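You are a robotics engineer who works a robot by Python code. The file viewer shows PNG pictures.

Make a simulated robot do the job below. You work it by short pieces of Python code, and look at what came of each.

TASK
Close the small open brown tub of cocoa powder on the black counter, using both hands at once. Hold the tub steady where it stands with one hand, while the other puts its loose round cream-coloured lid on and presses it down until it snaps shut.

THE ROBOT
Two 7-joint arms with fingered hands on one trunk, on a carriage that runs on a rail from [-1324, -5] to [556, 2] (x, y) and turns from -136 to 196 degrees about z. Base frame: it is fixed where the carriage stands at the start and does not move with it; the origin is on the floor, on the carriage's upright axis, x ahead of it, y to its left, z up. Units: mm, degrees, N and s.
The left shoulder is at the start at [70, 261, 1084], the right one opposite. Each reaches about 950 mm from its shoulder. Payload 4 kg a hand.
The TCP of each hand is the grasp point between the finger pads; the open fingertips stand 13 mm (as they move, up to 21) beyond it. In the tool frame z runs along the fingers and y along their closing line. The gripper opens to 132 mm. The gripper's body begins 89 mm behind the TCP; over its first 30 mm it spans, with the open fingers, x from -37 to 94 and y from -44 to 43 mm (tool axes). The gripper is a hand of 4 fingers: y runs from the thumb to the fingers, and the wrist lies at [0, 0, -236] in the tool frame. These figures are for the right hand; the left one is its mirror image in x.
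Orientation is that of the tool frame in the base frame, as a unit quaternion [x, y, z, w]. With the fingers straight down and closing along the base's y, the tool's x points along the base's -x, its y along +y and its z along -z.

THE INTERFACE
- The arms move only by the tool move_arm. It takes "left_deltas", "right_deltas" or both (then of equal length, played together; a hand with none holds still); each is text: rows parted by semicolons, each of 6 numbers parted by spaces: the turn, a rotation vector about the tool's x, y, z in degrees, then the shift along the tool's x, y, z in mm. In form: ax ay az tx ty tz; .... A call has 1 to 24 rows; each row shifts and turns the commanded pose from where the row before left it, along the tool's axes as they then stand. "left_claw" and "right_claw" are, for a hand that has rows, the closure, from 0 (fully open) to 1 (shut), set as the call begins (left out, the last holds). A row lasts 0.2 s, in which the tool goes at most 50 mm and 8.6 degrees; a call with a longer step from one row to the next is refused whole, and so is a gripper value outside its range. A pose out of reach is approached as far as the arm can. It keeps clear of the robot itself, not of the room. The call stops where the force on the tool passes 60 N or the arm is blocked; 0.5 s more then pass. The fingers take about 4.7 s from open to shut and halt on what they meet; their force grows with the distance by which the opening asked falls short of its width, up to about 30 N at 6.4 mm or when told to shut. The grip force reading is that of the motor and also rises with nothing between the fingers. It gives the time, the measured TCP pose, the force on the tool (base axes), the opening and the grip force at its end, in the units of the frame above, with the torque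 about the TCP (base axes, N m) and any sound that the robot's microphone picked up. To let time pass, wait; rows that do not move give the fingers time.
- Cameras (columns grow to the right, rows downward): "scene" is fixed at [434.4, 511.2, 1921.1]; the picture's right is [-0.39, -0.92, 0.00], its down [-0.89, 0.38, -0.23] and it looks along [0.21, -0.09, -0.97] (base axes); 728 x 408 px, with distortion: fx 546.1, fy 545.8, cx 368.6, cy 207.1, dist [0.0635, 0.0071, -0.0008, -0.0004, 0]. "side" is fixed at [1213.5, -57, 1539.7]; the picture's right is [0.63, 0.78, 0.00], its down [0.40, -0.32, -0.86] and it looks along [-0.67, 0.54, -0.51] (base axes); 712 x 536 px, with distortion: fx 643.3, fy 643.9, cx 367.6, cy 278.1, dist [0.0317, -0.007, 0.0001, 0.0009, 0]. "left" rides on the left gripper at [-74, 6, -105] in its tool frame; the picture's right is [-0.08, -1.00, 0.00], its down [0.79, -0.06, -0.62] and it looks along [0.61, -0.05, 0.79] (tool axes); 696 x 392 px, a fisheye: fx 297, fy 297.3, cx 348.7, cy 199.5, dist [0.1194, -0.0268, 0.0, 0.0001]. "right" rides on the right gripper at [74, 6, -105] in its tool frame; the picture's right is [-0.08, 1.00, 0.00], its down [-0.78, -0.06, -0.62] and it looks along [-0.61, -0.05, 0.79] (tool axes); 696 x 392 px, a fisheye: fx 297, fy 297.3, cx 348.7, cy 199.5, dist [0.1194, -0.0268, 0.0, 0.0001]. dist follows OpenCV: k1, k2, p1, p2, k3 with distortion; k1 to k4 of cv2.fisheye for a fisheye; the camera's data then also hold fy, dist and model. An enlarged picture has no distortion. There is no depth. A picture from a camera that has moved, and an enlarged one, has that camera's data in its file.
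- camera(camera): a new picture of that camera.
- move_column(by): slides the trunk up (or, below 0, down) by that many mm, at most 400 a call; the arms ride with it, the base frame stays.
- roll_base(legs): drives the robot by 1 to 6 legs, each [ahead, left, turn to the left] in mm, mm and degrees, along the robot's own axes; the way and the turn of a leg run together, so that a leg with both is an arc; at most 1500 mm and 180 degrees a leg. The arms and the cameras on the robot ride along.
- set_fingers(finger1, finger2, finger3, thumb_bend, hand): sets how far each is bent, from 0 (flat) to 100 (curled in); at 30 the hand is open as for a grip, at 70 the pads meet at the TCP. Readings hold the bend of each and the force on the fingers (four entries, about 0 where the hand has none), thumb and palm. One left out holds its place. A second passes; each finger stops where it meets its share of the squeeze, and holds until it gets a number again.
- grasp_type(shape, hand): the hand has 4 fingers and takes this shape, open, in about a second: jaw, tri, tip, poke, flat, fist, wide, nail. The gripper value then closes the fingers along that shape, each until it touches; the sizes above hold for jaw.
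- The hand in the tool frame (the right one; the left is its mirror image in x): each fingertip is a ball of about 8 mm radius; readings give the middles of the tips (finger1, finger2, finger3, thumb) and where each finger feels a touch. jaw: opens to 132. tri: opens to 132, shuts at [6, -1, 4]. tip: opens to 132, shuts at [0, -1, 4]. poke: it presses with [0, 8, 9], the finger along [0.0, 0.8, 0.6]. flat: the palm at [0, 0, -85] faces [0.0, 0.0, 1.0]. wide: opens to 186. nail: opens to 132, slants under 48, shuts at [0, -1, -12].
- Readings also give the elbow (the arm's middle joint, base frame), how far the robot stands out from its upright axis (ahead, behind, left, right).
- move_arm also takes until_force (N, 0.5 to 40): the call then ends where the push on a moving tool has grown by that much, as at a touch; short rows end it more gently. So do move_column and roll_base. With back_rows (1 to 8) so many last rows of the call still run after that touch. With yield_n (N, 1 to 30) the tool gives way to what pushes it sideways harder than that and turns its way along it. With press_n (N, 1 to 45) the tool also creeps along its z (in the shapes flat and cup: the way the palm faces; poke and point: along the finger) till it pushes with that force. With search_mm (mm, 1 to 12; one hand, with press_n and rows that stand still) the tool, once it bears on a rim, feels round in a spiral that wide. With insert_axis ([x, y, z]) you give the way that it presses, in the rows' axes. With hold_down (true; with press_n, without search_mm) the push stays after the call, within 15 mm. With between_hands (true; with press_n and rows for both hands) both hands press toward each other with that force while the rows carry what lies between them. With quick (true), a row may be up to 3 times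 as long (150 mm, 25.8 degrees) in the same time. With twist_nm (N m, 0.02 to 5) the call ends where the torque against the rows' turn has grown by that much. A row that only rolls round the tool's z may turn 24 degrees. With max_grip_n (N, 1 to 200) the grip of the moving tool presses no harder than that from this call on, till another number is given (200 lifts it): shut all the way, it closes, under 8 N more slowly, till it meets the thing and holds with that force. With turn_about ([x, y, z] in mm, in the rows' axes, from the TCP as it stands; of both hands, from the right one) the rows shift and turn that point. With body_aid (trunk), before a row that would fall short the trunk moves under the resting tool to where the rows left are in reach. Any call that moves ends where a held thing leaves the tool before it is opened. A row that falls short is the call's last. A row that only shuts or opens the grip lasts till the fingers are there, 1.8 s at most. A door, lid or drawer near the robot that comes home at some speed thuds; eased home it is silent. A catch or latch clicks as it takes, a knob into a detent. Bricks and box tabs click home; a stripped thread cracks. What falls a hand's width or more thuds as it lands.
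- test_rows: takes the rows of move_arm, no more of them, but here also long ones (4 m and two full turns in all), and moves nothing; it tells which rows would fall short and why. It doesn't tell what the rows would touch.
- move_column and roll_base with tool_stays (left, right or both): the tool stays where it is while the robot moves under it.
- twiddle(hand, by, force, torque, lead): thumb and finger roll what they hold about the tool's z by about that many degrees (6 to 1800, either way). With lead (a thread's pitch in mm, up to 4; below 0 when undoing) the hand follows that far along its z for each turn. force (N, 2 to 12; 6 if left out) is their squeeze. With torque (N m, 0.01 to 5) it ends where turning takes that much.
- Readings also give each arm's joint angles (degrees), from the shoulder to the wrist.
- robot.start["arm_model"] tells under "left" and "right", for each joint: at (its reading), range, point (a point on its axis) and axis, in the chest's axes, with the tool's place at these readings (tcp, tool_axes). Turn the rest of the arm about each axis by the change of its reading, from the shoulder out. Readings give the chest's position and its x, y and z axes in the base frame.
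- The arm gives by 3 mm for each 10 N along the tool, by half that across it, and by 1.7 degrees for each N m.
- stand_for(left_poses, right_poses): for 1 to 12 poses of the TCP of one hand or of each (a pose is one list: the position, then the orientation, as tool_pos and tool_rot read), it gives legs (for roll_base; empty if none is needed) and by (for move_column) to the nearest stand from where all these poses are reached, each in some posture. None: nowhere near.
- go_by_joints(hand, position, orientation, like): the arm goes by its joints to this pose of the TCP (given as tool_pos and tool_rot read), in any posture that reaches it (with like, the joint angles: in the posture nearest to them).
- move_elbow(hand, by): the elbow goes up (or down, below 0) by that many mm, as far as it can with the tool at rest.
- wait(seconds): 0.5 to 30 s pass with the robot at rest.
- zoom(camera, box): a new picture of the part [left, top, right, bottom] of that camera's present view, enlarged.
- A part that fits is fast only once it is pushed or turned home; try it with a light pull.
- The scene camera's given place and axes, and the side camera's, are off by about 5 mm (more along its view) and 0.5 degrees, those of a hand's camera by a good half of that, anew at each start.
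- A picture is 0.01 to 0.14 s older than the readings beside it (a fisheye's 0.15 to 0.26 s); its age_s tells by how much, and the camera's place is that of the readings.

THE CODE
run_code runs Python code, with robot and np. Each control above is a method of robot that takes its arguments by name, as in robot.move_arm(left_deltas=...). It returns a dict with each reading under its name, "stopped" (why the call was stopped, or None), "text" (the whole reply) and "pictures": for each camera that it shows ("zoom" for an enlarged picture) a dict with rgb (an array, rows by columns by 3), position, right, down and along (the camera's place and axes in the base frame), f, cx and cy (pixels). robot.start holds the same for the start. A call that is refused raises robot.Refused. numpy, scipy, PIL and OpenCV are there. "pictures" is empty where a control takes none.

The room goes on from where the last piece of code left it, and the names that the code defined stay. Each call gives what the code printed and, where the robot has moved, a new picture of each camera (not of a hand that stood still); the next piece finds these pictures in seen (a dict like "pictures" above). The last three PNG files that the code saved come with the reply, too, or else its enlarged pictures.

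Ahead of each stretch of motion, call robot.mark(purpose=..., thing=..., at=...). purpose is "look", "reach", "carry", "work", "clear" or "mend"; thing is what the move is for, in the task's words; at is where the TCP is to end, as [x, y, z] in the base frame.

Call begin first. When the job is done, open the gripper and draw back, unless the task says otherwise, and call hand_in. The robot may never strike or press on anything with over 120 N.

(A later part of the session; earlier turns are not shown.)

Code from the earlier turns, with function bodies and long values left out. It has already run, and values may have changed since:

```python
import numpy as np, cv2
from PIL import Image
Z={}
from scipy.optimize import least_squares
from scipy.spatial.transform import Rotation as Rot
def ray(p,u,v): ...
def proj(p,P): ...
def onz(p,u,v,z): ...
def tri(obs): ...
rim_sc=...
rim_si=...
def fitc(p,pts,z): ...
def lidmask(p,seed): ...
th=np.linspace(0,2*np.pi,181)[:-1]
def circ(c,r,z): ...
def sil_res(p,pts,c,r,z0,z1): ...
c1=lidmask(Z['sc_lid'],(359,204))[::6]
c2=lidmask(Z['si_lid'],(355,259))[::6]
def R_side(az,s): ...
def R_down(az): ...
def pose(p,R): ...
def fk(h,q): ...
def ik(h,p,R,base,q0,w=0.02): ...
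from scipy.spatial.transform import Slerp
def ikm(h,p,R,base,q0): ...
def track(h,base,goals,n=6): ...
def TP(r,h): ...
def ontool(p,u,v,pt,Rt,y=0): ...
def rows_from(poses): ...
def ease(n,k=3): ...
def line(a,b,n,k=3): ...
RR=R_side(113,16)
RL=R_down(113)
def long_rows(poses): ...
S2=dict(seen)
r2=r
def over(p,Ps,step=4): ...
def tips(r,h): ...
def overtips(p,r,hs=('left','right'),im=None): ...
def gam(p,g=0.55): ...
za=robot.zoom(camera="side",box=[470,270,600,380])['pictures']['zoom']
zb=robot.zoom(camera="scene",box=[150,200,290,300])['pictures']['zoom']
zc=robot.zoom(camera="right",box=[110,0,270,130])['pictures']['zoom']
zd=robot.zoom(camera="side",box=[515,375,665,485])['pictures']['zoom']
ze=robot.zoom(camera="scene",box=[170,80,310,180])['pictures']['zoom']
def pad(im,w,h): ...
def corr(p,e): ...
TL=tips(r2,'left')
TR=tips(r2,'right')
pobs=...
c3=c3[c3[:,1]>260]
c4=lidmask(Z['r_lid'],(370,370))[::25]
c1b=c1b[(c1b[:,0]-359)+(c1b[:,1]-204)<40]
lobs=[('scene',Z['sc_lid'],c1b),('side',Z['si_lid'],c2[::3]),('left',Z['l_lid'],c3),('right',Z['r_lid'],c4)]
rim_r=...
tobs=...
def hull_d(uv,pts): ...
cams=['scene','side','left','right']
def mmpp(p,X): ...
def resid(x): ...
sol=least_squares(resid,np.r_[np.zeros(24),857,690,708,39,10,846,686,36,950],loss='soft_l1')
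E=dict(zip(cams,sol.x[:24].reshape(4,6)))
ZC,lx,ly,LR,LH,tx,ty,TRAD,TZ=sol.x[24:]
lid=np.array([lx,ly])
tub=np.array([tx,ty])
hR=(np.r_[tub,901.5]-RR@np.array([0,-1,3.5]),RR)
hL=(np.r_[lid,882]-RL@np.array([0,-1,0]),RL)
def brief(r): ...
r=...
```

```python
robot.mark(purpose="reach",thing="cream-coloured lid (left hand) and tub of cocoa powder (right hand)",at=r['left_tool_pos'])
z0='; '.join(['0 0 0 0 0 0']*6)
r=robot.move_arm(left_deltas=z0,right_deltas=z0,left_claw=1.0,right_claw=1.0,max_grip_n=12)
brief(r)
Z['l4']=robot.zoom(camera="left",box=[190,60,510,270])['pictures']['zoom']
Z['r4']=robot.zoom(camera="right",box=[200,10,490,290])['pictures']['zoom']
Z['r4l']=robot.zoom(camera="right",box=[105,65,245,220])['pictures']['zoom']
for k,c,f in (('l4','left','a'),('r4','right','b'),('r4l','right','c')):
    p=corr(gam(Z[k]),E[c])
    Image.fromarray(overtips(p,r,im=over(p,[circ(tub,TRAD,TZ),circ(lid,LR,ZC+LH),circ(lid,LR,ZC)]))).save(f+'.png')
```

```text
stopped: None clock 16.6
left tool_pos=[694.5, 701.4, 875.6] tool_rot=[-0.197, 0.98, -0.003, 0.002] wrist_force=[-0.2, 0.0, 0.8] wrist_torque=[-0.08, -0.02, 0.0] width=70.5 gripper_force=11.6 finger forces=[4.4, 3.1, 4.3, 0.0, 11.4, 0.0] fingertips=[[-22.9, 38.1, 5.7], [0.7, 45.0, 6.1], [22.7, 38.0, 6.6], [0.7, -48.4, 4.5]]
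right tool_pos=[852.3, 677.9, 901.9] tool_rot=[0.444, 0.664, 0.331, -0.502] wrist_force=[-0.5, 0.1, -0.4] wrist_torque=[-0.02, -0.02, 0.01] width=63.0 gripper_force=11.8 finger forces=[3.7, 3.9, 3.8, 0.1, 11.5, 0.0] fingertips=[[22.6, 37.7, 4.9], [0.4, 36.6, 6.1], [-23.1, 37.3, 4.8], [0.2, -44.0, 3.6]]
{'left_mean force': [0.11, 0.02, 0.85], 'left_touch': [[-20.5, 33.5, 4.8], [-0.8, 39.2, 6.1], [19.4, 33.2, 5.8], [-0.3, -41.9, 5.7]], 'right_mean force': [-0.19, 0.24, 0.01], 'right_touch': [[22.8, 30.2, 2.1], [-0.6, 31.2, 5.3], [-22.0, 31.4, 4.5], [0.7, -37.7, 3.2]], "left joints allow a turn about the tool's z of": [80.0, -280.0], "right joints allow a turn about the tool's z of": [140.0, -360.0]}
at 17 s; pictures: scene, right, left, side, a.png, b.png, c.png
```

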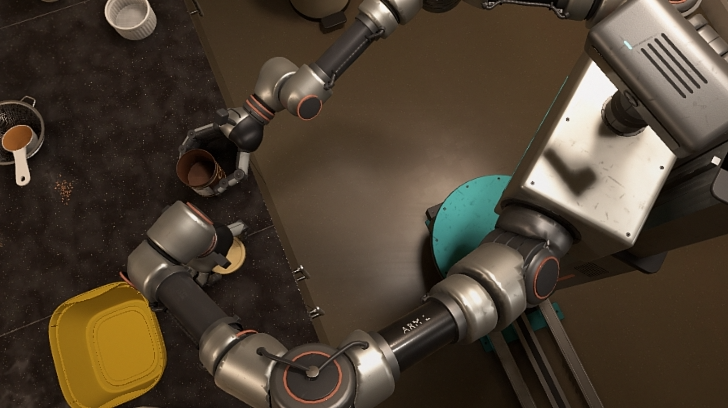

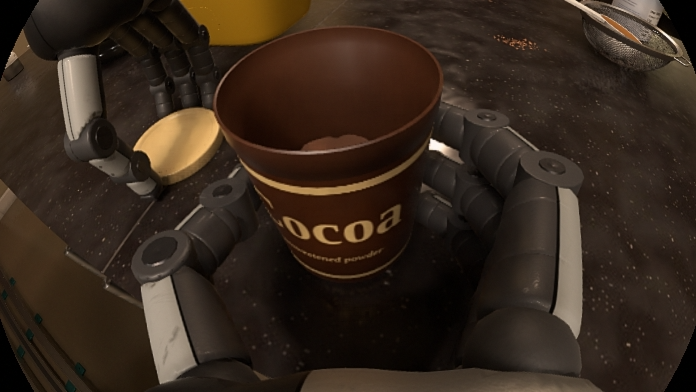

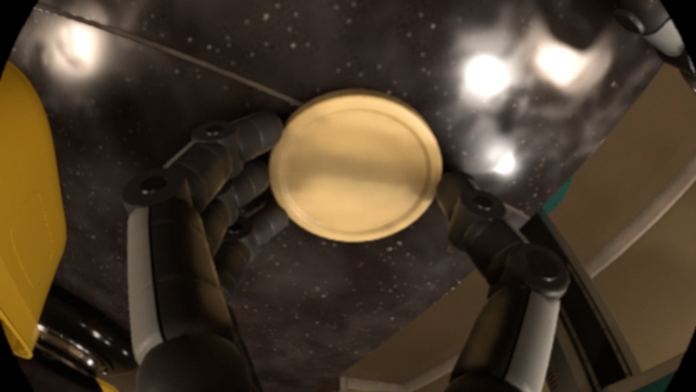

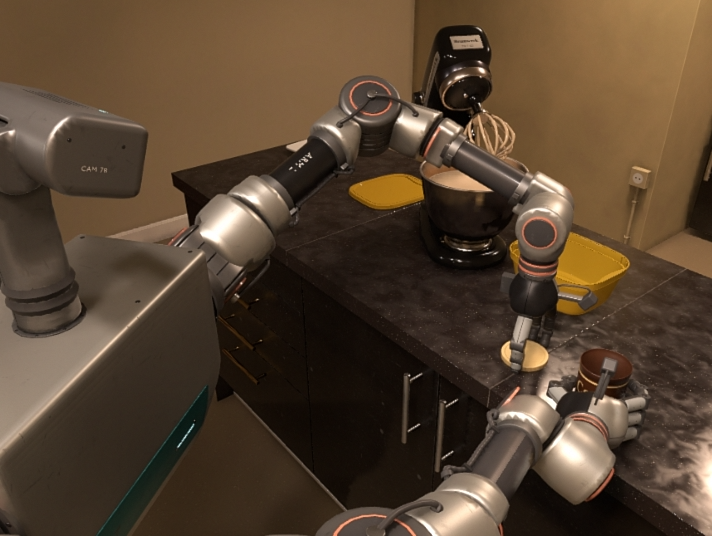

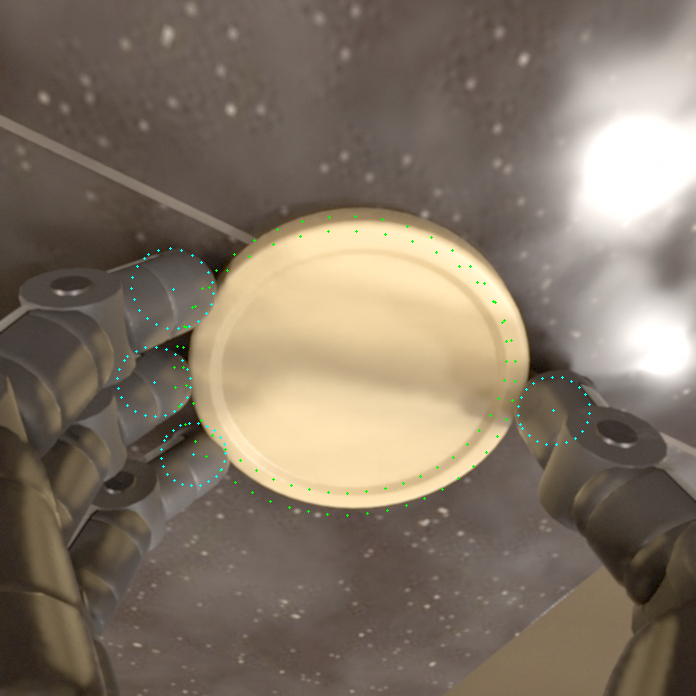

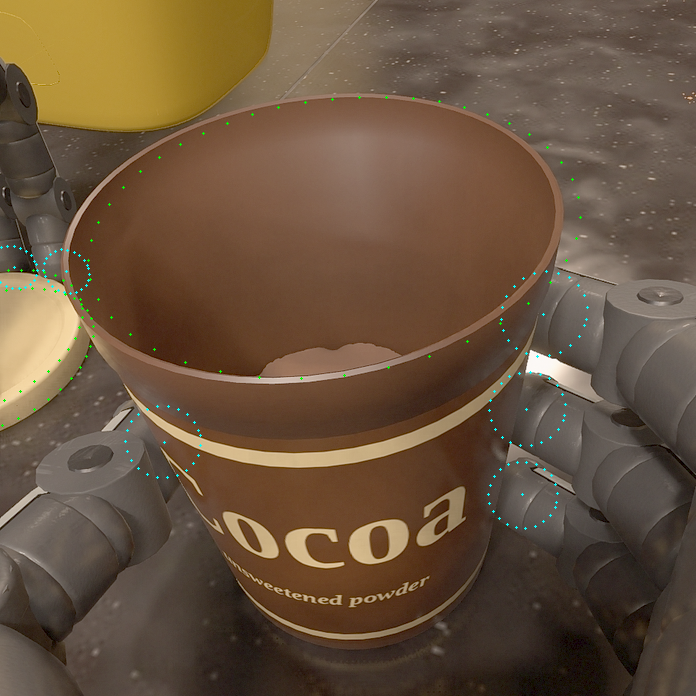

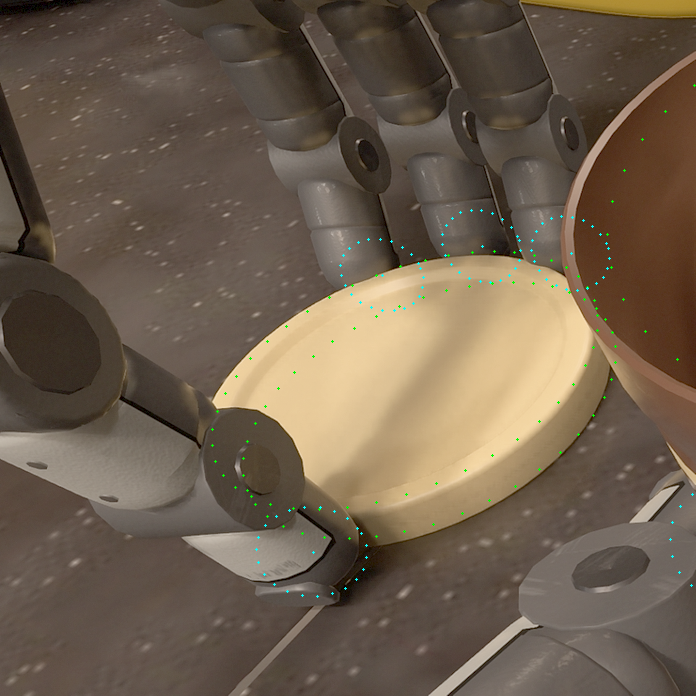

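```python
rim_r4=[(63,262),(75,215),(120,165),(200,120),(290,98),(360,93),(440,102),(510,131),(552,172),(564,215),(550,265),(505,316),(440,353),(360,376),(280,383),(200,374),(130,347),(80,305)]
pc=corr(Z['r4'],E['right'])
for z in (951,952,953,954): print(z,fitc(pc,rim_r4,z))
pR,RRm=TP(r,'right'); print('tub axis by touch',pR+RRm@np.array([0,-3.4,3.5]))
tub=fitc(pc,rim_r4,TZ)[0][:2]
RL2=R_down(72); lid_in=np.array([0,-2.0,0])
p0,R0=TP(r,'left'); p3=np.r_[tub,TZ+14+13]-RL2@lid_in
p1=p0+[0,0,125]; p2=p3+[-100,14,42]
ts=np.linspace(0,1,400)[:,None]; B=(1-ts)**3*p0+3*(1-ts)**2*ts*p1+3*(1-ts)*ts**2*p2+ts**3*p3
s=np.r_[0,np.cumsum(np.linalg.norm(np.diff(B,axis=0),axis=1))]; s/=s[-1]
sl=Slerp([0,1],Rot.from_matrix([R0,RL2]))
PC=[]
for t in ease(14):
    u=np.clip((t-0.05)/0.85,0,1); PC.append((np.array([np.interp(t,s,B[:,i]) for i in range(3)]),sl(u*u*(3-2*u)).as_matrix()))
camR=pR+RRm@np.array([80,6,-118])
for p,R in PC:
    th_pts=p+np.array([[0,-48,4],[0,-60,-13],[0,-72,-45],[0,-50,-70],[-80,6,-118]])@R.T
    print(p.round(),'gap to tub',round(np.linalg.norm(p[:2]-tub)-75),'over rim',round(p[2]-14-TZ),'to right cam',np.linalg.norm(th_pts-camR,axis=1).round())
print(robot.test_rows(left_deltas=rows_from(PC)+'; 0 0 0 0 0 35')['text'])
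```

```text
951 (array([846.02099972, 683.38545036,  38.78824454]), np.float64(1.108458046967499))
952 (array([846.89202878, 681.82464176,  38.02753837]), np.float64(1.0867192219557253))
953 (array([847.76305785, 680.26383316,  37.26683219]), np.float64(1.064980397222719))
954 (array([848.63408692, 678.70302456,  36.50612602]), np.float64(1.043241572398216))
tub axis by touch [847.85901188 679.68633369 900.9530911 ]
[694. 701. 876.] gap to tub 80 over rim -91 to right cam [236. 220. 198. 201. 192.]
[695. 701. 881.] gap to tub 80 over rim -86 to right cam [233. 217. 195. 199. 192.]
[695. 701. 892.] gap to tub 79 over rim -75 to right cam [226. 211. 190. 196. 191.]
[696. 701. 909.] gap to tub 78 over rim -58 to right cam [217. 203. 185. 192. 189.]
[699. 701. 931.] gap to tub 75 over rim -36 to right cam [207. 194. 179. 188. 186.]
[705. 700. 953.] gap to tub 69 over rim -14 to right cam [197. 186. 176. 186. 181.]
[715. 699. 973.] gap to tub 59 over rim 6 to right cam [186. 178. 173. 183. 175.]
[731. 697. 989.] gap to tub 43 over rim 22 to right cam [173. 168. 166. 177. 166.]
[751. 695. 997.] gap to tub 22 over rim 31 to right cam [157. 153. 155. 165. 155.]
[773. 692. 999.] gap to tub 0 over rim 33 to right cam [140. 137. 141. 150. 143.]
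[795. 689. 997.] gap to tub -22 over rim 30 to right cam [122. 120. 124. 133. 131.]
[817. 687. 991.] gap to tub -44 over rim 24 to right cam [104. 101. 104. 113. 121.]
[833. 684. 986.] gap to tub -60 over rim 19 to right cam [ 92.  86.  88.  97. 117.]
[843. 683. 982.] gap to tub -70 over rim 15 to right cam [ 84.  77.  77.  87. 115.]
[848. 682. 980.] gap to tub -73 over rim 13 to right cam [ 81.  73.  71.  82. 114.]
every row is in reach
left fingertips at the last pose, as now bent (base frame): [[882.0, 711.0, 938.0], [862.0, 725.0, 937.0], [838.0, 726.0, 937.0], [833.0, 637.0, 939.0]]
at 17 s; pictures: scene, side
```

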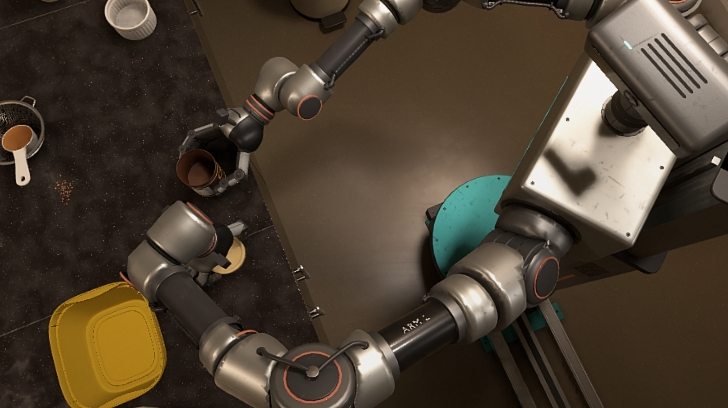

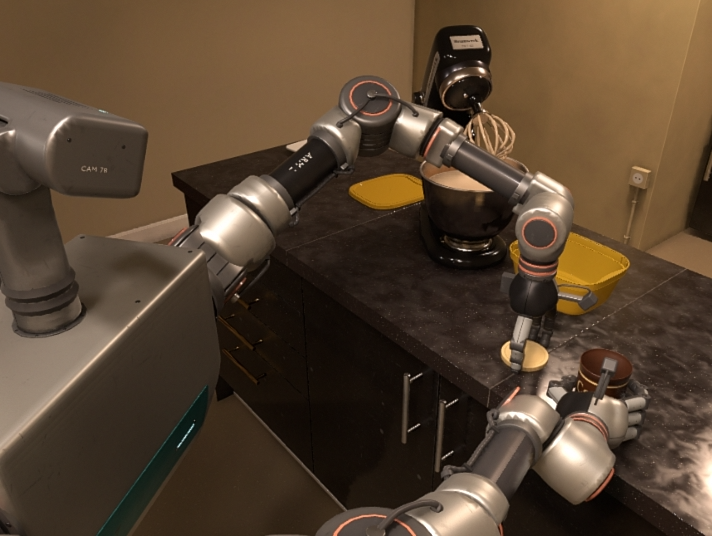

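```python
robot.mark(purpose="carry",thing="cream-coloured lid",at=[float(x) for x in p3])
r=robot.move_arm(left_deltas=rows_from(PC))
brief(r); r5=r
Z['l5']=robot.zoom(camera="left",box=[190,40,510,270])['pictures']['zoom']
Z['r5']=robot.zoom(camera="right",box=[175,0,475,200])['pictures']['zoom']
Z['s5']=robot.zoom(camera="side",box=[552,315,668,402])['pictures']['zoom']
pL,RLm=TP(r,'left'); lc=pL+RLm@lid_in
for k,c,f in (('l5','left','a'),('r5','right','b'),('s5','side','c')):
    p=corr(gam(Z[k]),E[c])
    Image.fromarray(over(p,[circ(tub,TRAD,TZ),circ(lc,LR,lc[2]-4.7),circ(lc,LR,lc[2]-13.7)])).save(f+'.png')
```

```text
stopped: None clock 19.9
left tool_pos=[848.7, 682.2, 977.2] tool_rot=[0.156, 0.988, 0.002, -0.002] wrist_force=[-0.5, -0.1, 0.0] wrist_torque=[-0.02, -0.03, 0.02] width=58.3 gripper_force=12.0 finger forces=[4.4, 3.1, 4.3, 0.1, 11.2, 0.1] fingertips=[[-24.0, 33.4, 5.2], [-0.5, 40.1, 4.6], [23.0, 32.1, 5.5], [0.2, -42.5, 3.7]]
right tool_pos=[852.4, 678.1, 901.9] tool_rot=[0.444, 0.664, 0.331, -0.502] wrist_force=[0.0, -0.4, 0.8] wrist_torque=[0.02, 0.0, -0.01] width=63.0 gripper_force=12.3 finger forces=[3.8, 3.9, 3.9, 0.1, 11.4, 0.0] fingertips=[[22.6, 37.7, 4.9], [0.4, 36.6, 6.1], [-23.1, 37.3, 4.8], [0.2, -44.0, 3.6]]
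{'left_touch': [[-20.0, 28.1, 6.0], [-1.0, 34.5, 6.1], [20.3, 26.8, 6.0], [-1.0, -45.7, 14.3]], 'right_touch': [[23.1, 31.1, 2.2], [-0.1, 31.9, 4.3], [-23.2, 31.0, 4.9], [0.7, -37.0, 2.8]], "left joints allow a turn about the tool's z of": [40.0, -300.0]}
at 20 s; pictures: scene, left, side, a.png, b.png, c.png
```

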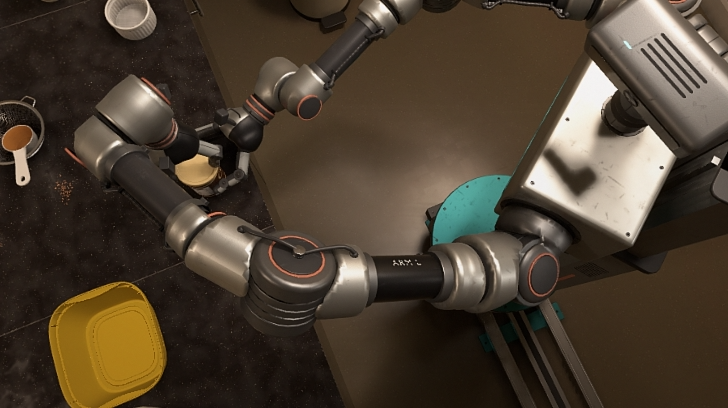

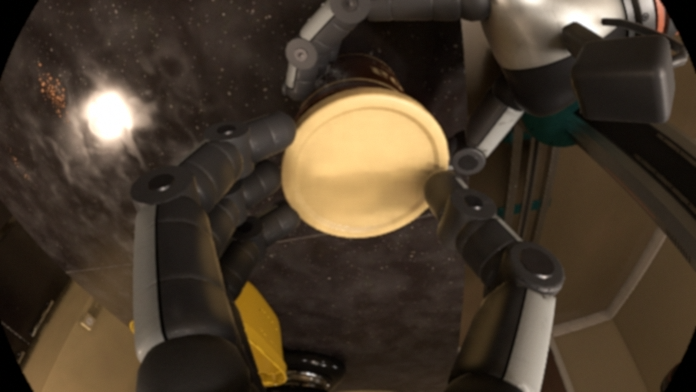

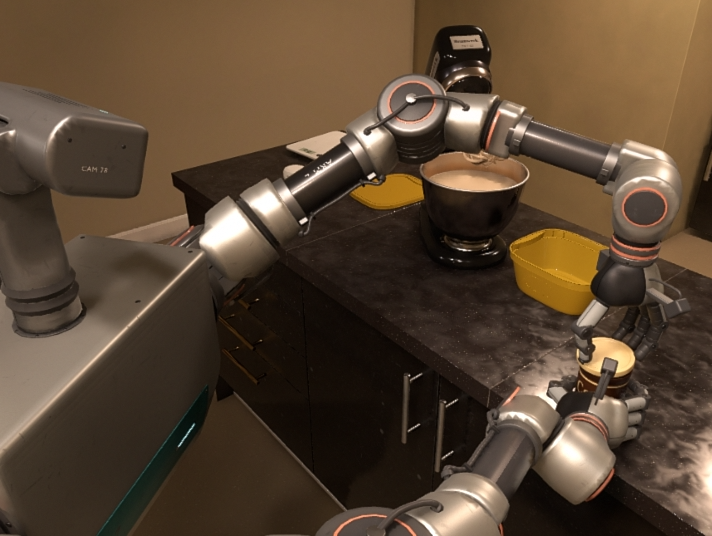

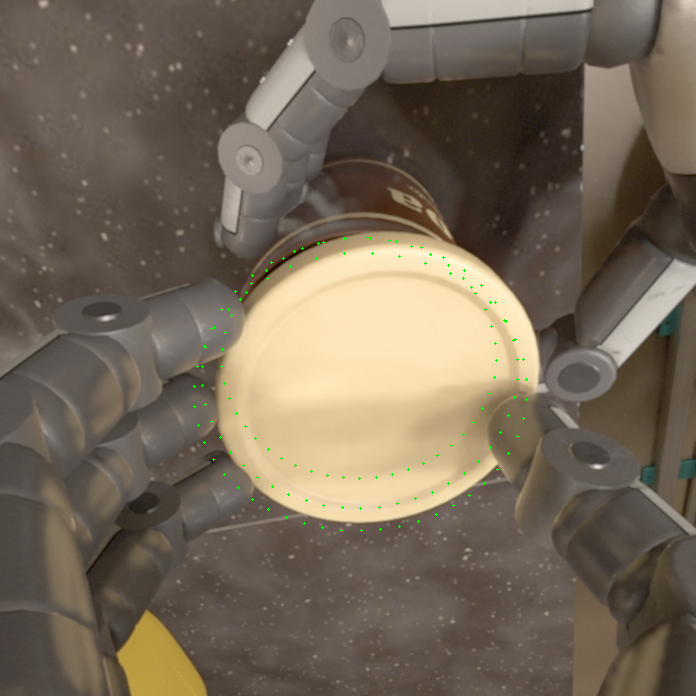

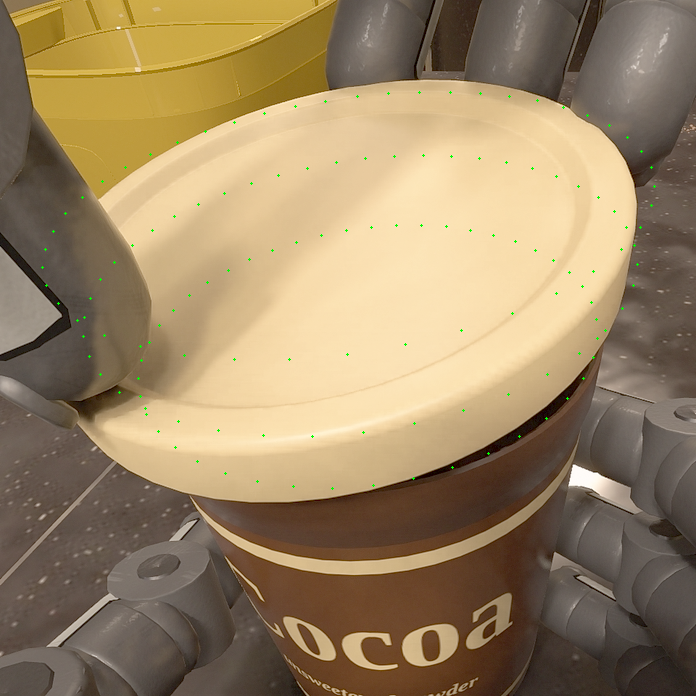

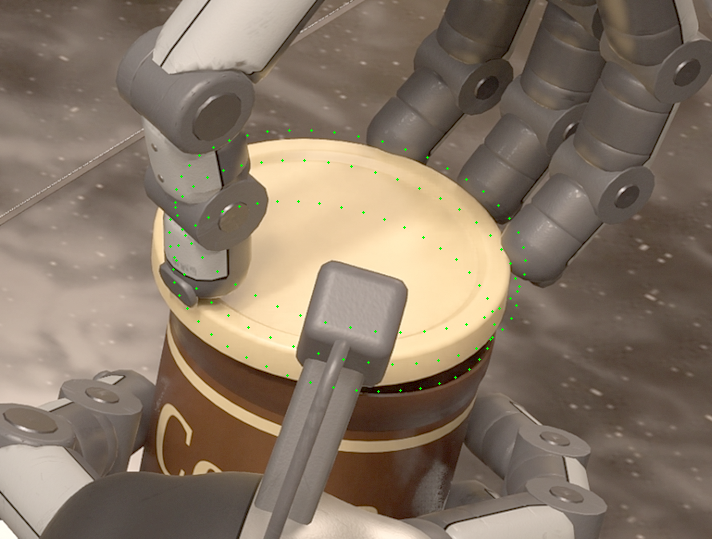

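```python
def edge_snap(p,pts,cen,w=6):
    from scipy.ndimage import map_coordinates, gaussian_filter
    im=gaussian_filter((p['rgb']/255.)**0.55,(0.8,0.8,0)); out=[]
    pts=np.array(pts,float)
    for q in pts:
        n=q-cen; n/=np.linalg.norm(n); t=np.arange(-w,w+.01,.25); L=q+t[:,None]*n
        v=np.stack([map_coordinates(im[...,c],[L[:,1],L[:,0]],order=1) for c in range(3)],1)
        g=np.linalg.norm(v[4:]-v[:-4],axis=1); out.append(L[2+np.argmax(g)])
    return np.array(out)
e_r5=edge_snap(Z['r5'],[(108,190),(150,160),(210,128),(270,103),(330,88),(400,80),(470,81),(530,92),(600,128),(625,160),(636,200),(630,265),(620,315),(600,352),(560,395),(500,441),(420,476),(350,495),(270,502),(190,494),(130,474),(95,447)],np.array([360,290]))
e_l5=edge_snap(Z['l5'],[(217,400),(222,440),(240,476),(275,503),(320,518),(365,522),(410,516),(455,499),(485,478),(539,365),(532,325),(510,288),(475,256),(430,236),(385,232),(335,242),(290,262),(258,288),(222,360)],np.array([378,378]))
e_s5=edge_snap(Z['s5'],[(265,141),(310,138),(355,142),(410,158),(450,179),(485,211),(510,280),(503,316),(480,347),(445,370),(405,381),(285,378),(240,362),(200,337),(170,305),(153,262),(155,228)],np.array([332,262]))
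e_l3=edge_snap(Z['l3'],[(180,370),(190,425),(225,470),(280,499),(350,509),(420,498),(475,466),(510,420),(523,365),(510,305),(470,252),(415,218),(355,208),(290,219),(235,251),(195,305)],np.array([352,360]))
e_r3l=edge_snap(Z['r3l'],[(215,405),(250,355),(310,305),(380,270),(470,251),(540,258),(585,288),(610,350),(595,405),(555,450),(490,495),(420,526),(360,538)],np.array([410,390]))
t_r3=edge_snap(Z['r3'],[(78,258),(90,212),(135,163),(215,118),(300,96),(375,90),(455,100),(525,130),(567,170),(579,212),(565,260),(520,310),(455,347),(375,370),(295,377),(215,368),(145,341),(95,300)],np.array([328,234]),w=2)
t_r4=edge_snap(Z['r4'],rim_r4,np.array([313,238]),w=2)
def lidpts(c,n,lr,lh):
    n=np.array([n[0],n[1],1.]); n/=np.linalg.norm(n); a=np.cross([0,1,0],n); a/=np.linalg.norm(a); b=np.cross(n,a)
    C=np.outer(np.cos(th),a)+np.outer(np.sin(th),b)
    return np.vstack([c+lr*C,c+lr*C+(lh-1.2)*n,c+(lr-.35)*C+(lh-.35)*n,c+(lr-1.2)*C+lh*n])
def resid2(x):
    o=[resid(x[:33])]
    E=dict(zip(cams,x[:24].reshape(4,6))); zc_,lx,ly,lr,lh,tx,ty,tr,tz=x[24:33]
    t2=x[33:35]; c5=x[35:38]; n5=x[38:40]; J=x[40:].reshape(-1,3)
    o.append(J.ravel()/0.5); o.append([(zc_-861.8)/0.6])
    def cc(k,c,j=None):
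        e=E[c].copy()
        if j is not None: e[:3]+=J[j]
        return corr(Z[k],e)
    L0=lidpts(np.array([lx,ly,zc_]),(0,0),lr,lh)
    for k,c,j,pts in (('l3','left',0,e_l3),('r3l','right',1,e_r3l)):
        o.append(hull_d(proj(cc(k,c,j),L0),pts)*mmpp(Z[k],L0[0])/0.4)
    for k,c2_,pts in (('r3',(tx,ty),t_r3),('r4',t2,t_r4)):
        o.append(hull_d(proj(cc(k,'right',1),circ(c2_,tr,tz)),pts)*mmpp(Z[k],np.array([tx,ty,tz]))/0.3)
    L5=lidpts(c5,n5,lr,lh)
    for k,c,j,pts in (('r5','right',1,e_r5),('l5','left',2,e_l5),('s5','side',None,e_s5)):
        o.append(hull_d(proj(cc(k,c,j),L5),pts)*mmpp(Z[k],c5)/0.3)
    return np.concatenate(o)
sol2=least_squares(resid2,np.r_[sol.x,tub,846,675,960,-.03,-.1,np.zeros(9)],loss='soft_l1',x_scale='jac')
x=sol2.x; print(x[:24].reshape(4,6).round(2)); print(x[24:33].round(1)); print('tub',x[33:35],'lid bottom centre',x[35:38],'tilt',np.degrees(x[38:40]),x[40:].round(2))
print(sol2.fun[-58:].round(1))
E=dict(zip(cams,x[:24].reshape(4,6)))
for k in ('r3','r4','r5'): print(Z[k]['position'],Z[k]['along'])
n5=np.r_[x[38:40],1]; n5/=np.linalg.norm(n5); print('in tool',RLm.T@(x[35:38]-pL),RLm.T@n5)
zz=robot.zoom(camera="right",box=[175,0,475,200]); Z['r5b']=zz['pictures']['zoom']
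e=E['right'].copy(); e[:3]+=x[43:46]; ER=e
Image.fromarray(over(corr(gam(Z['r5b']),e),[lidpts(x[35:38],x[38:40],x[27],x[28]),circ(x[33:35],x[31],x[32])])).save('a.png')
```

```text
[[  0.36  -8.74 -11.54   0.01   0.27  -0.27]
 [ -1.41  -0.73  -1.3   -0.08   0.01   0.06]
 [ -1.32  -1.39  -0.75   0.07  -0.11   0.02]
 [ -0.98   1.58  -1.31   0.06  -0.01   0.14]]
[862.2 693.6 701.9  39.1   8.5 850.9 680.5  36.1 953.2]
tub [849.30089318 679.01959971] lid bottom centre [847.32671084 675.7361343  961.83957147] tilt [-1.48804675 -6.95728638] [ 0.28  1.56 -0.07  0.72  0.02  1.72  0.25  0.48  0.02]
[ 0.4  0.2  0.1 -0.1 -0.3  0.  -0.  -0.2 -0.2 -0.  -0.1  0.3  0.1 -0.3 -0.3 -0.2 -0.4 -0.3 -0.3 -0.   0.3  0.5 -1.5  1.2 -0.2  1.1  0.2 -0.1 -0.3
 -0.2 -0.2  0.4 -0.3 -0.6 -0.1  3.5 -0.1 -0.5  0.7  1.  -3.5 -0.5 -0.3  0.3  0.   0.1  0.6  0.1  0.6  0.3  0.1 -0.2  0.6  0.5  0.3  0.1  0.   0.1]
[ 890.5  605.8 1002.2] [-0.2772  0.5202 -0.8077]
[ 890.4  605.8 1002.2] [-0.2769  0.52   -0.808 ]
[ 890.5  605.9 1002.2] [-0.2767  0.52   -0.8081]
in tool [-0.75528681 -6.62358189 15.33518674] [-0.00806816 -0.11927901 -0.99282799]
at 20 s; pictures: a.png
```

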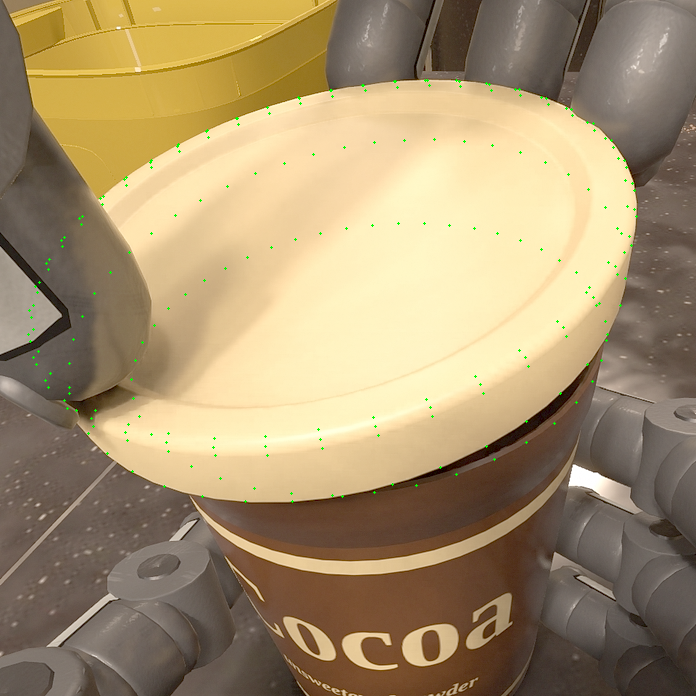

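```python
tub=x[33:35].copy(); TZ=x[32]; LR,LH,TRAD=x[27],x[28],x[31]
c_t=RLm.T@(x[35:38]-pL); n_t=RLm.T@n5
ax=np.cross(n5,[0,0,1]); Rc=Rot.from_rotvec(ax/np.linalg.norm(ax)*np.arcsin(np.linalg.norm(ax))).as_matrix()
RL3=Rc@RLm; g=(np.r_[tub,TZ+3.2]-RL3@c_t,RL3); g2=(g[0]-[0,0,20],RL3)
P=line((pL,RLm),g,4,k=1)
t=robot.test_rows(left_deltas=rows_from(P+[g2]))['text']; print(t)
if t.startswith('every row'):
    robot.mark(purpose="carry",thing="cream-coloured lid",at=[float(v) for v in g[0]])
    r=robot.move_arm(left_deltas=rows_from(P)); brief(r); print(r['left_joint angles'])
    def look(tag):
        Z['l'+tag]=robot.zoom(camera="left",box=[190,40,510,270])['pictures']['zoom']
        Z['r'+tag]=robot.zoom(camera="right",box=[175,0,475,200])['pictures']['zoom']
        Z['s'+tag]=robot.zoom(camera="side",box=[552,325,668,412])['pictures']['zoom']
        pL,RLm=TP(r,'left'); c=pL+RLm@c_t; n=RLm@n_t; print('lid by arm',c.round(1),np.degrees(n[:2]).round(1),'tub',tub.round(1),TZ)
        for k,e,f in (('l',E['left'],'a'),('r',ER,'b'),('s',E['side'],'c')):
            Image.fromarray(over(corr(gam(Z[k+tag]),e),[lidpts(c,n[:2]/n[2],LR,LH),circ(tub,TRAD,TZ)])).save(f+'.png')
    look('6')
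```

```text
every row is in reach
left fingertips at the last pose, as now bent (base frame): [[882.0, 711.0, 943.0], [863.0, 724.0, 942.0], [838.0, 724.0, 943.0], [837.0, 647.0, 953.0]]
stopped: None clock 21.0
left tool_pos=[850.8, 686.7, 971.1] tool_rot=[0.155, 0.986, -0.06, -0.007] wrist_force=[-0.1, 0.5, -0.5] wrist_torque=[0.01, -0.01, 0.0] width=58.3 gripper_force=11.9 finger forces=[4.6, 3.0, 4.2, 0.0, 11.2, 0.1] fingertips=[[-24.0, 33.4, 5.2], [-0.5, 40.1, 4.6], [23.0, 32.1, 5.5], [0.2, -42.5, 3.7]]
right tool_pos=[852.4, 678.2, 901.8] tool_rot=[0.444, 0.664, 0.331, -0.502] wrist_force=[0.6, 0.2, 0.0] wrist_torque=[-0.02, -0.02, -0.01] width=63.0 gripper_force=11.3 finger forces=[3.7, 3.8, 3.8, 0.0, 11.7, 0.0] fingertips=[[22.6, 37.7, 4.9], [0.4, 36.6, 6.1], [-23.1, 37.3, 4.8], [0.2, -44.0, 3.6]]
{'left_touch': [[-20.5, 28.2, 5.7], [-0.7, 34.0, 6.7], [19.9, 26.9, 6.0], [-1.2, -46.1, 14.6]], 'right_touch': [[23.1, 30.6, 3.4], [0.5, 31.3, 5.0], [-23.1, 30.6, 4.8], [-0.2, -37.1, 2.6]], "left joints allow a turn about the tool's z of": [30.0, -310.0]}
[-56.4, 145.2, 35.3, 57.2, -43.9, 85.1, -139.9]
lid by arm [849.  678.4 956.7] [0.2 0. ] tub [849.3 679. ] 953.2377160405342
at 21 s; pictures: scene, left, side, a.png, b.png, c.png
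```

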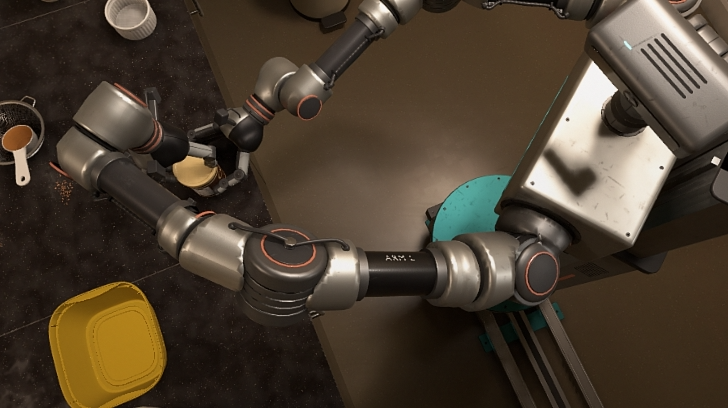

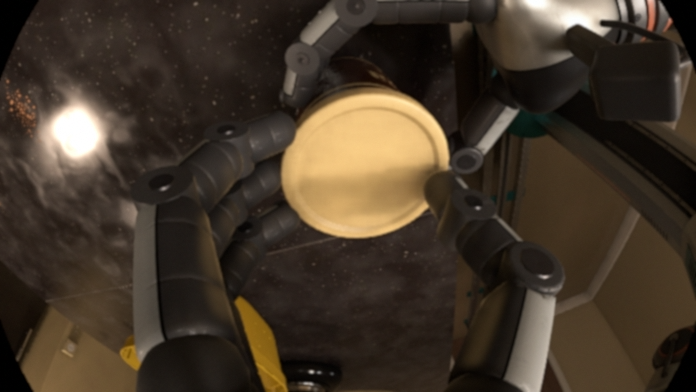

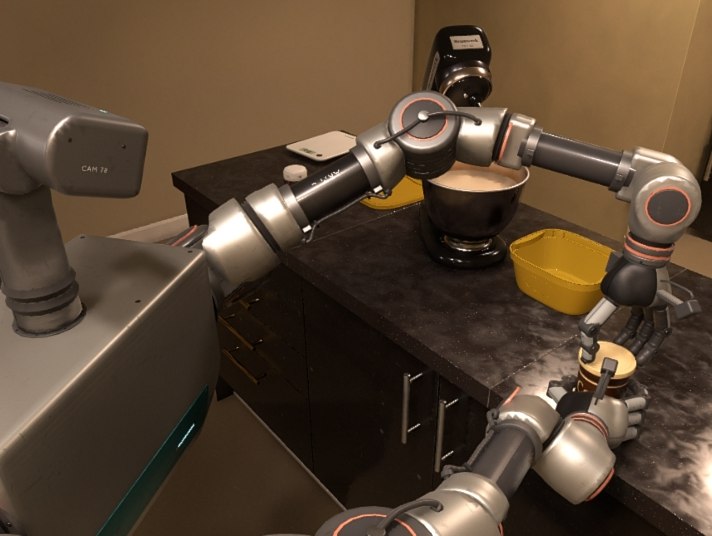

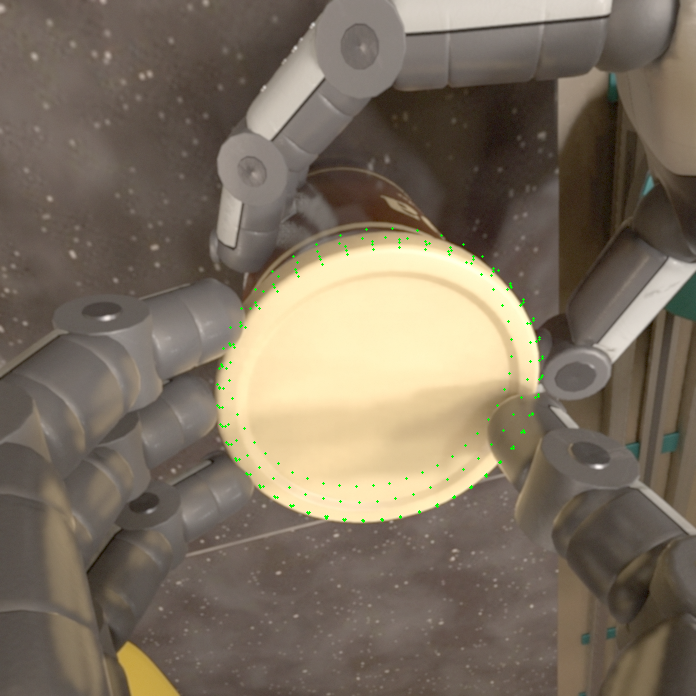

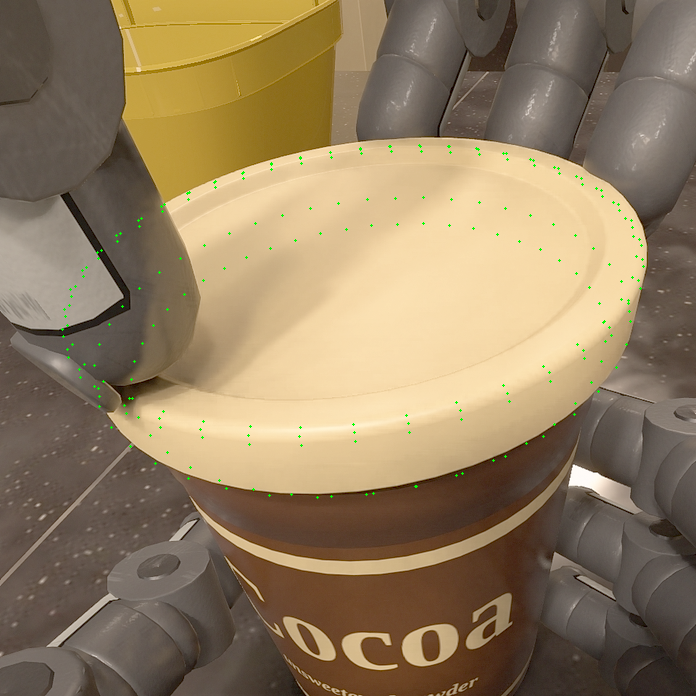

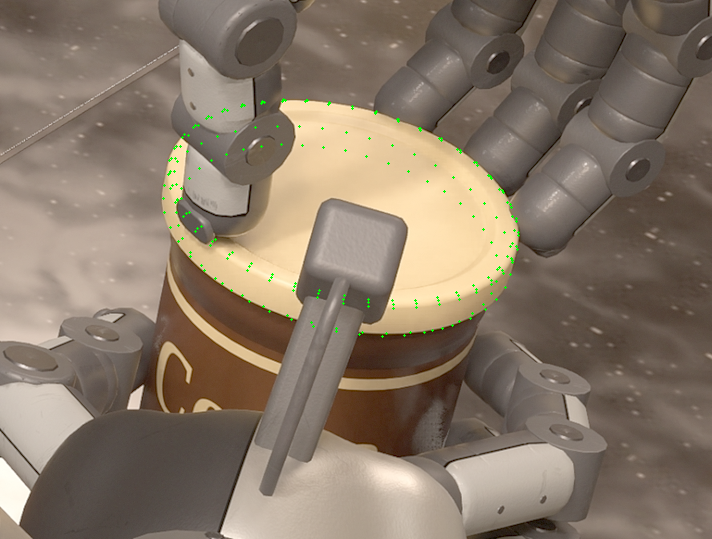

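```python
pL,RLm=TP(r,'left')
def down_rows(step,n,R): 
    d=R.T@np.array([0,0,-step]); return '; '.join(['0 0 0 %.3f %.3f %.3f'%tuple(d)]*n)
robot.mark(purpose="carry",thing="cream-coloured lid",at=[float(pL[0]),float(pL[1]),float(pL[2]-8)])
r=robot.move_arm(left_deltas=down_rows(1.2,12,RLm),until_force=5)
brief(r); look('7')
```

```text
stopped: stopped in row 10 (left hand): the force on the tool changed by as much as was asked; the commanded pose now lies on the row's line, as far along as the tool got clock 23.4
left tool_pos=[849.9, 687.0, 964.5] tool_rot=[0.156, 0.986, -0.059, -0.006] wrist_force=[0.1, 0.5, 1.1] wrist_torque=[-0.06, 0.01, -0.01] width=58.3 gripper_force=12.0 finger forces=[4.7, 3.1, 4.3, 0.0, 11.4, 0.0] fingertips=[[-24.0, 33.4, 5.2], [-0.5, 40.1, 4.6], [23.0, 32.1, 5.5], [0.2, -42.5, 3.7]]
right tool_pos=[852.2, 677.9, 901.9] tool_rot=[0.444, 0.664, 0.331, -0.502] wrist_force=[-0.2, -0.2, 0.2] wrist_torque=[-0.02, -0.03, 0.02] width=63.0 gripper_force=12.1 finger forces=[3.7, 3.8, 3.8, 0.0, 11.7, 0.1] fingertips=[[22.6, 37.7, 4.9], [0.4, 36.6, 6.1], [-23.1, 37.3, 4.8], [0.2, -44.0, 3.6]]
{'left_touch': [[-20.8, 27.7, 6.0], [-1.4, 33.6, 7.2], [20.0, 26.5, 6.7], [-1.6, -46.1, 14.0]], 'right_touch': [[23.4, 30.5, 2.4], [-0.1, 31.5, 5.3], [-22.7, 31.1, 5.1], [-0.3, -36.5, 2.9]], "left joints allow a turn about the tool's z of": [30.0, -310.0], 'stopped in row 10 (left hand)': "the force on the tool changed by as much as was asked; the commanded pose now lies on the row's line, as far along as the tool got"}
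lid by arm [848.1 678.8 950.1] [ 0.1 -0.1] tub [849.3 679. ] 953.2377160405342
at 23 s; pictures: scene, left, side, a.png, b.png, c.png
```

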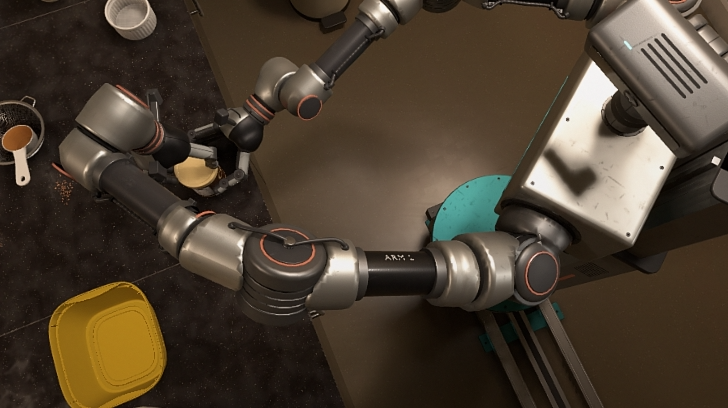

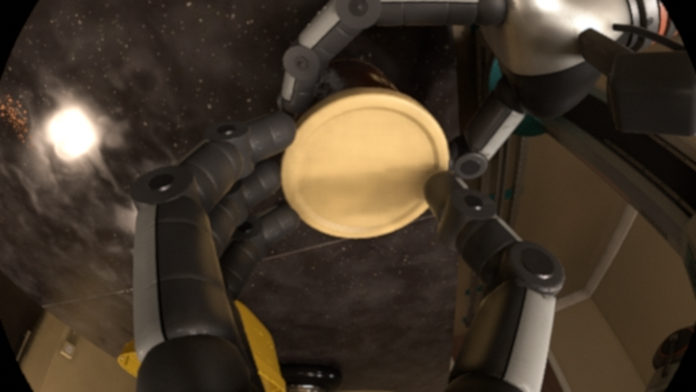

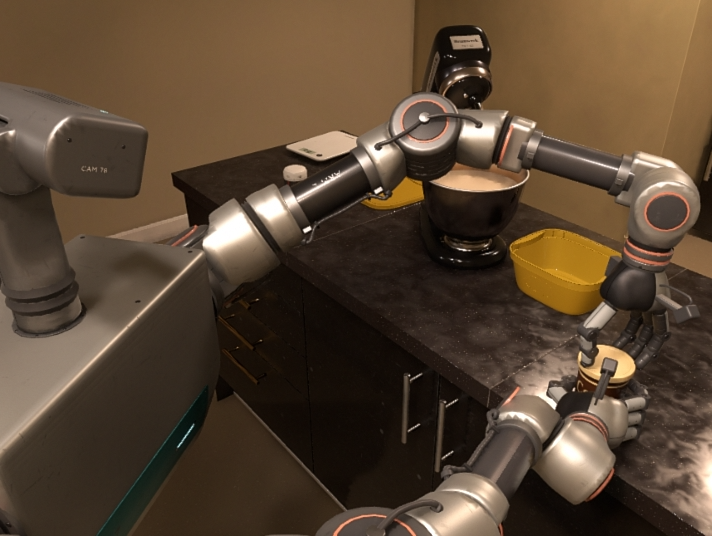

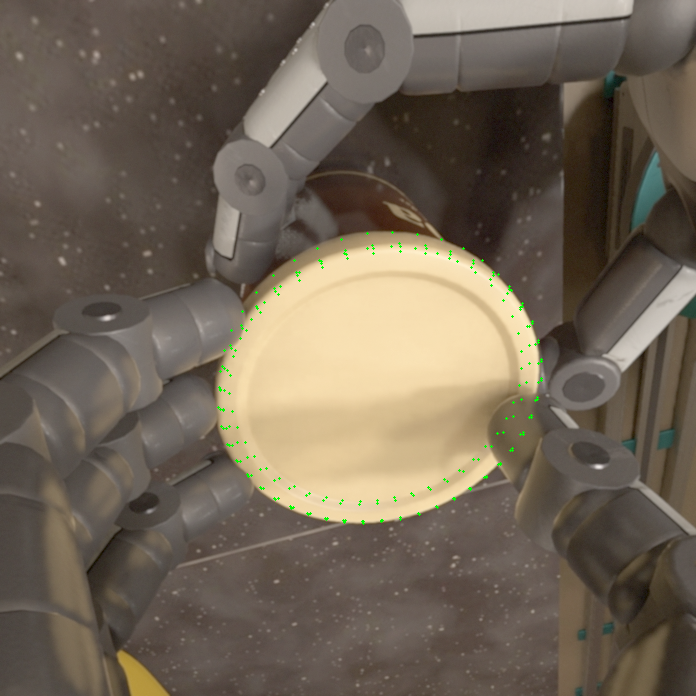

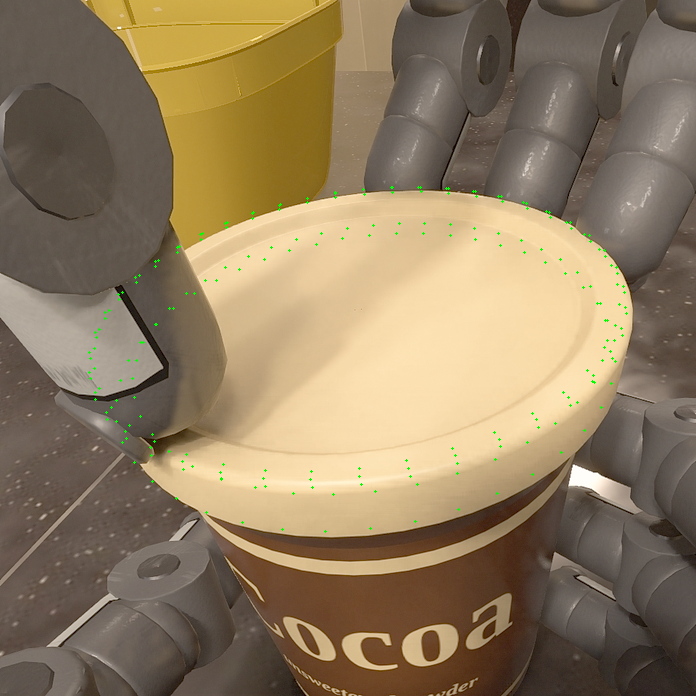

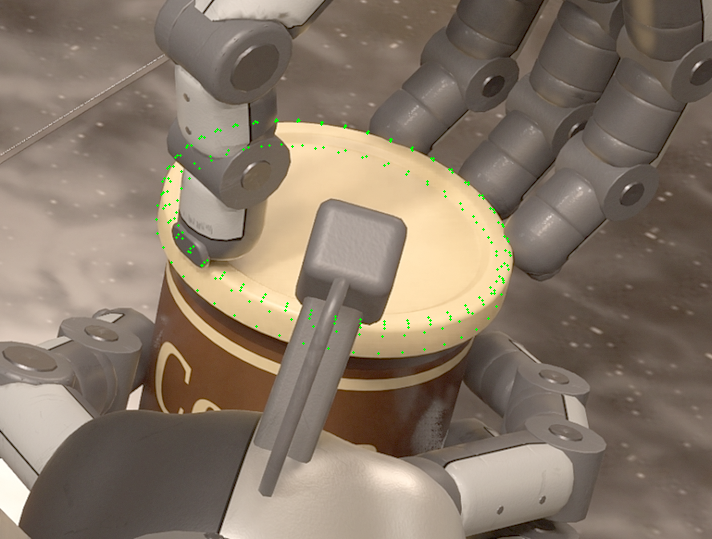

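```python
pL,RLm=TP(r,'left')
robot.mark(purpose="work",thing="cream-coloured lid",at=[float(pL[0]),float(pL[1]),float(pL[2]-4)])
r=robot.move_arm(left_deltas=down_rows(1.1,12,RLm),until_force=30,max_grip_n=20,left_claw=1.0)
brief(r); print([l for l in r['text'].split('\n') if 'sound' in l or 'click' in l or 'heard' in l]); look('8')
```

```text
stopped: None clock 26.1
left tool_pos=[850.1, 685.9, 960.5] tool_rot=[0.155, 0.986, -0.062, -0.002] wrist_force=[-0.6, 1.7, 20.5] wrist_torque=[-0.26, 0.12, -0.01] width=57.7 gripper_force=19.8 finger forces=[7.7, 5.6, 7.5, 0.0, 22.8, 0.1] fingertips=[[-23.3, 32.3, 5.3], [-0.4, 39.4, 4.0], [23.3, 31.0, 5.3], [-0.3, -42.5, 2.9]]
right tool_pos=[851.4, 677.4, 902.0] tool_rot=[0.444, 0.664, 0.332, -0.501] wrist_force=[2.0, -0.4, -0.2] wrist_torque=[-0.04, 0.02, 0.01] width=62.9 gripper_force=12.0 finger forces=[4.1, 4.2, 4.2, 0.0, 11.2, 0.0] fingertips=[[22.6, 37.7, 4.9], [0.4, 36.6, 6.1], [-23.1, 37.3, 4.8], [0.2, -44.0, 3.6]]
{'left_touch': [[-20.5, 27.0, 6.0], [-0.5, 33.3, 6.4], [20.3, 25.7, 5.6], [0.2, -45.7, 13.2]], 'right_touch': [[22.3, 31.5, 3.0], [0.3, 31.0, 4.6], [-23.0, 30.9, 5.2], [-0.2, -37.3, 3.3]], "left joints allow a turn about the tool's z of": [30.0, -310.0], 'heard': 'snap'}
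['heard: snap']
lid by arm [848.4 677.5 946.1] [-0.3  0.3] tub [849.3 679. ] 953.2377160405342
at 26 s; pictures: scene, left, side, a.png, b.png, c.png
```

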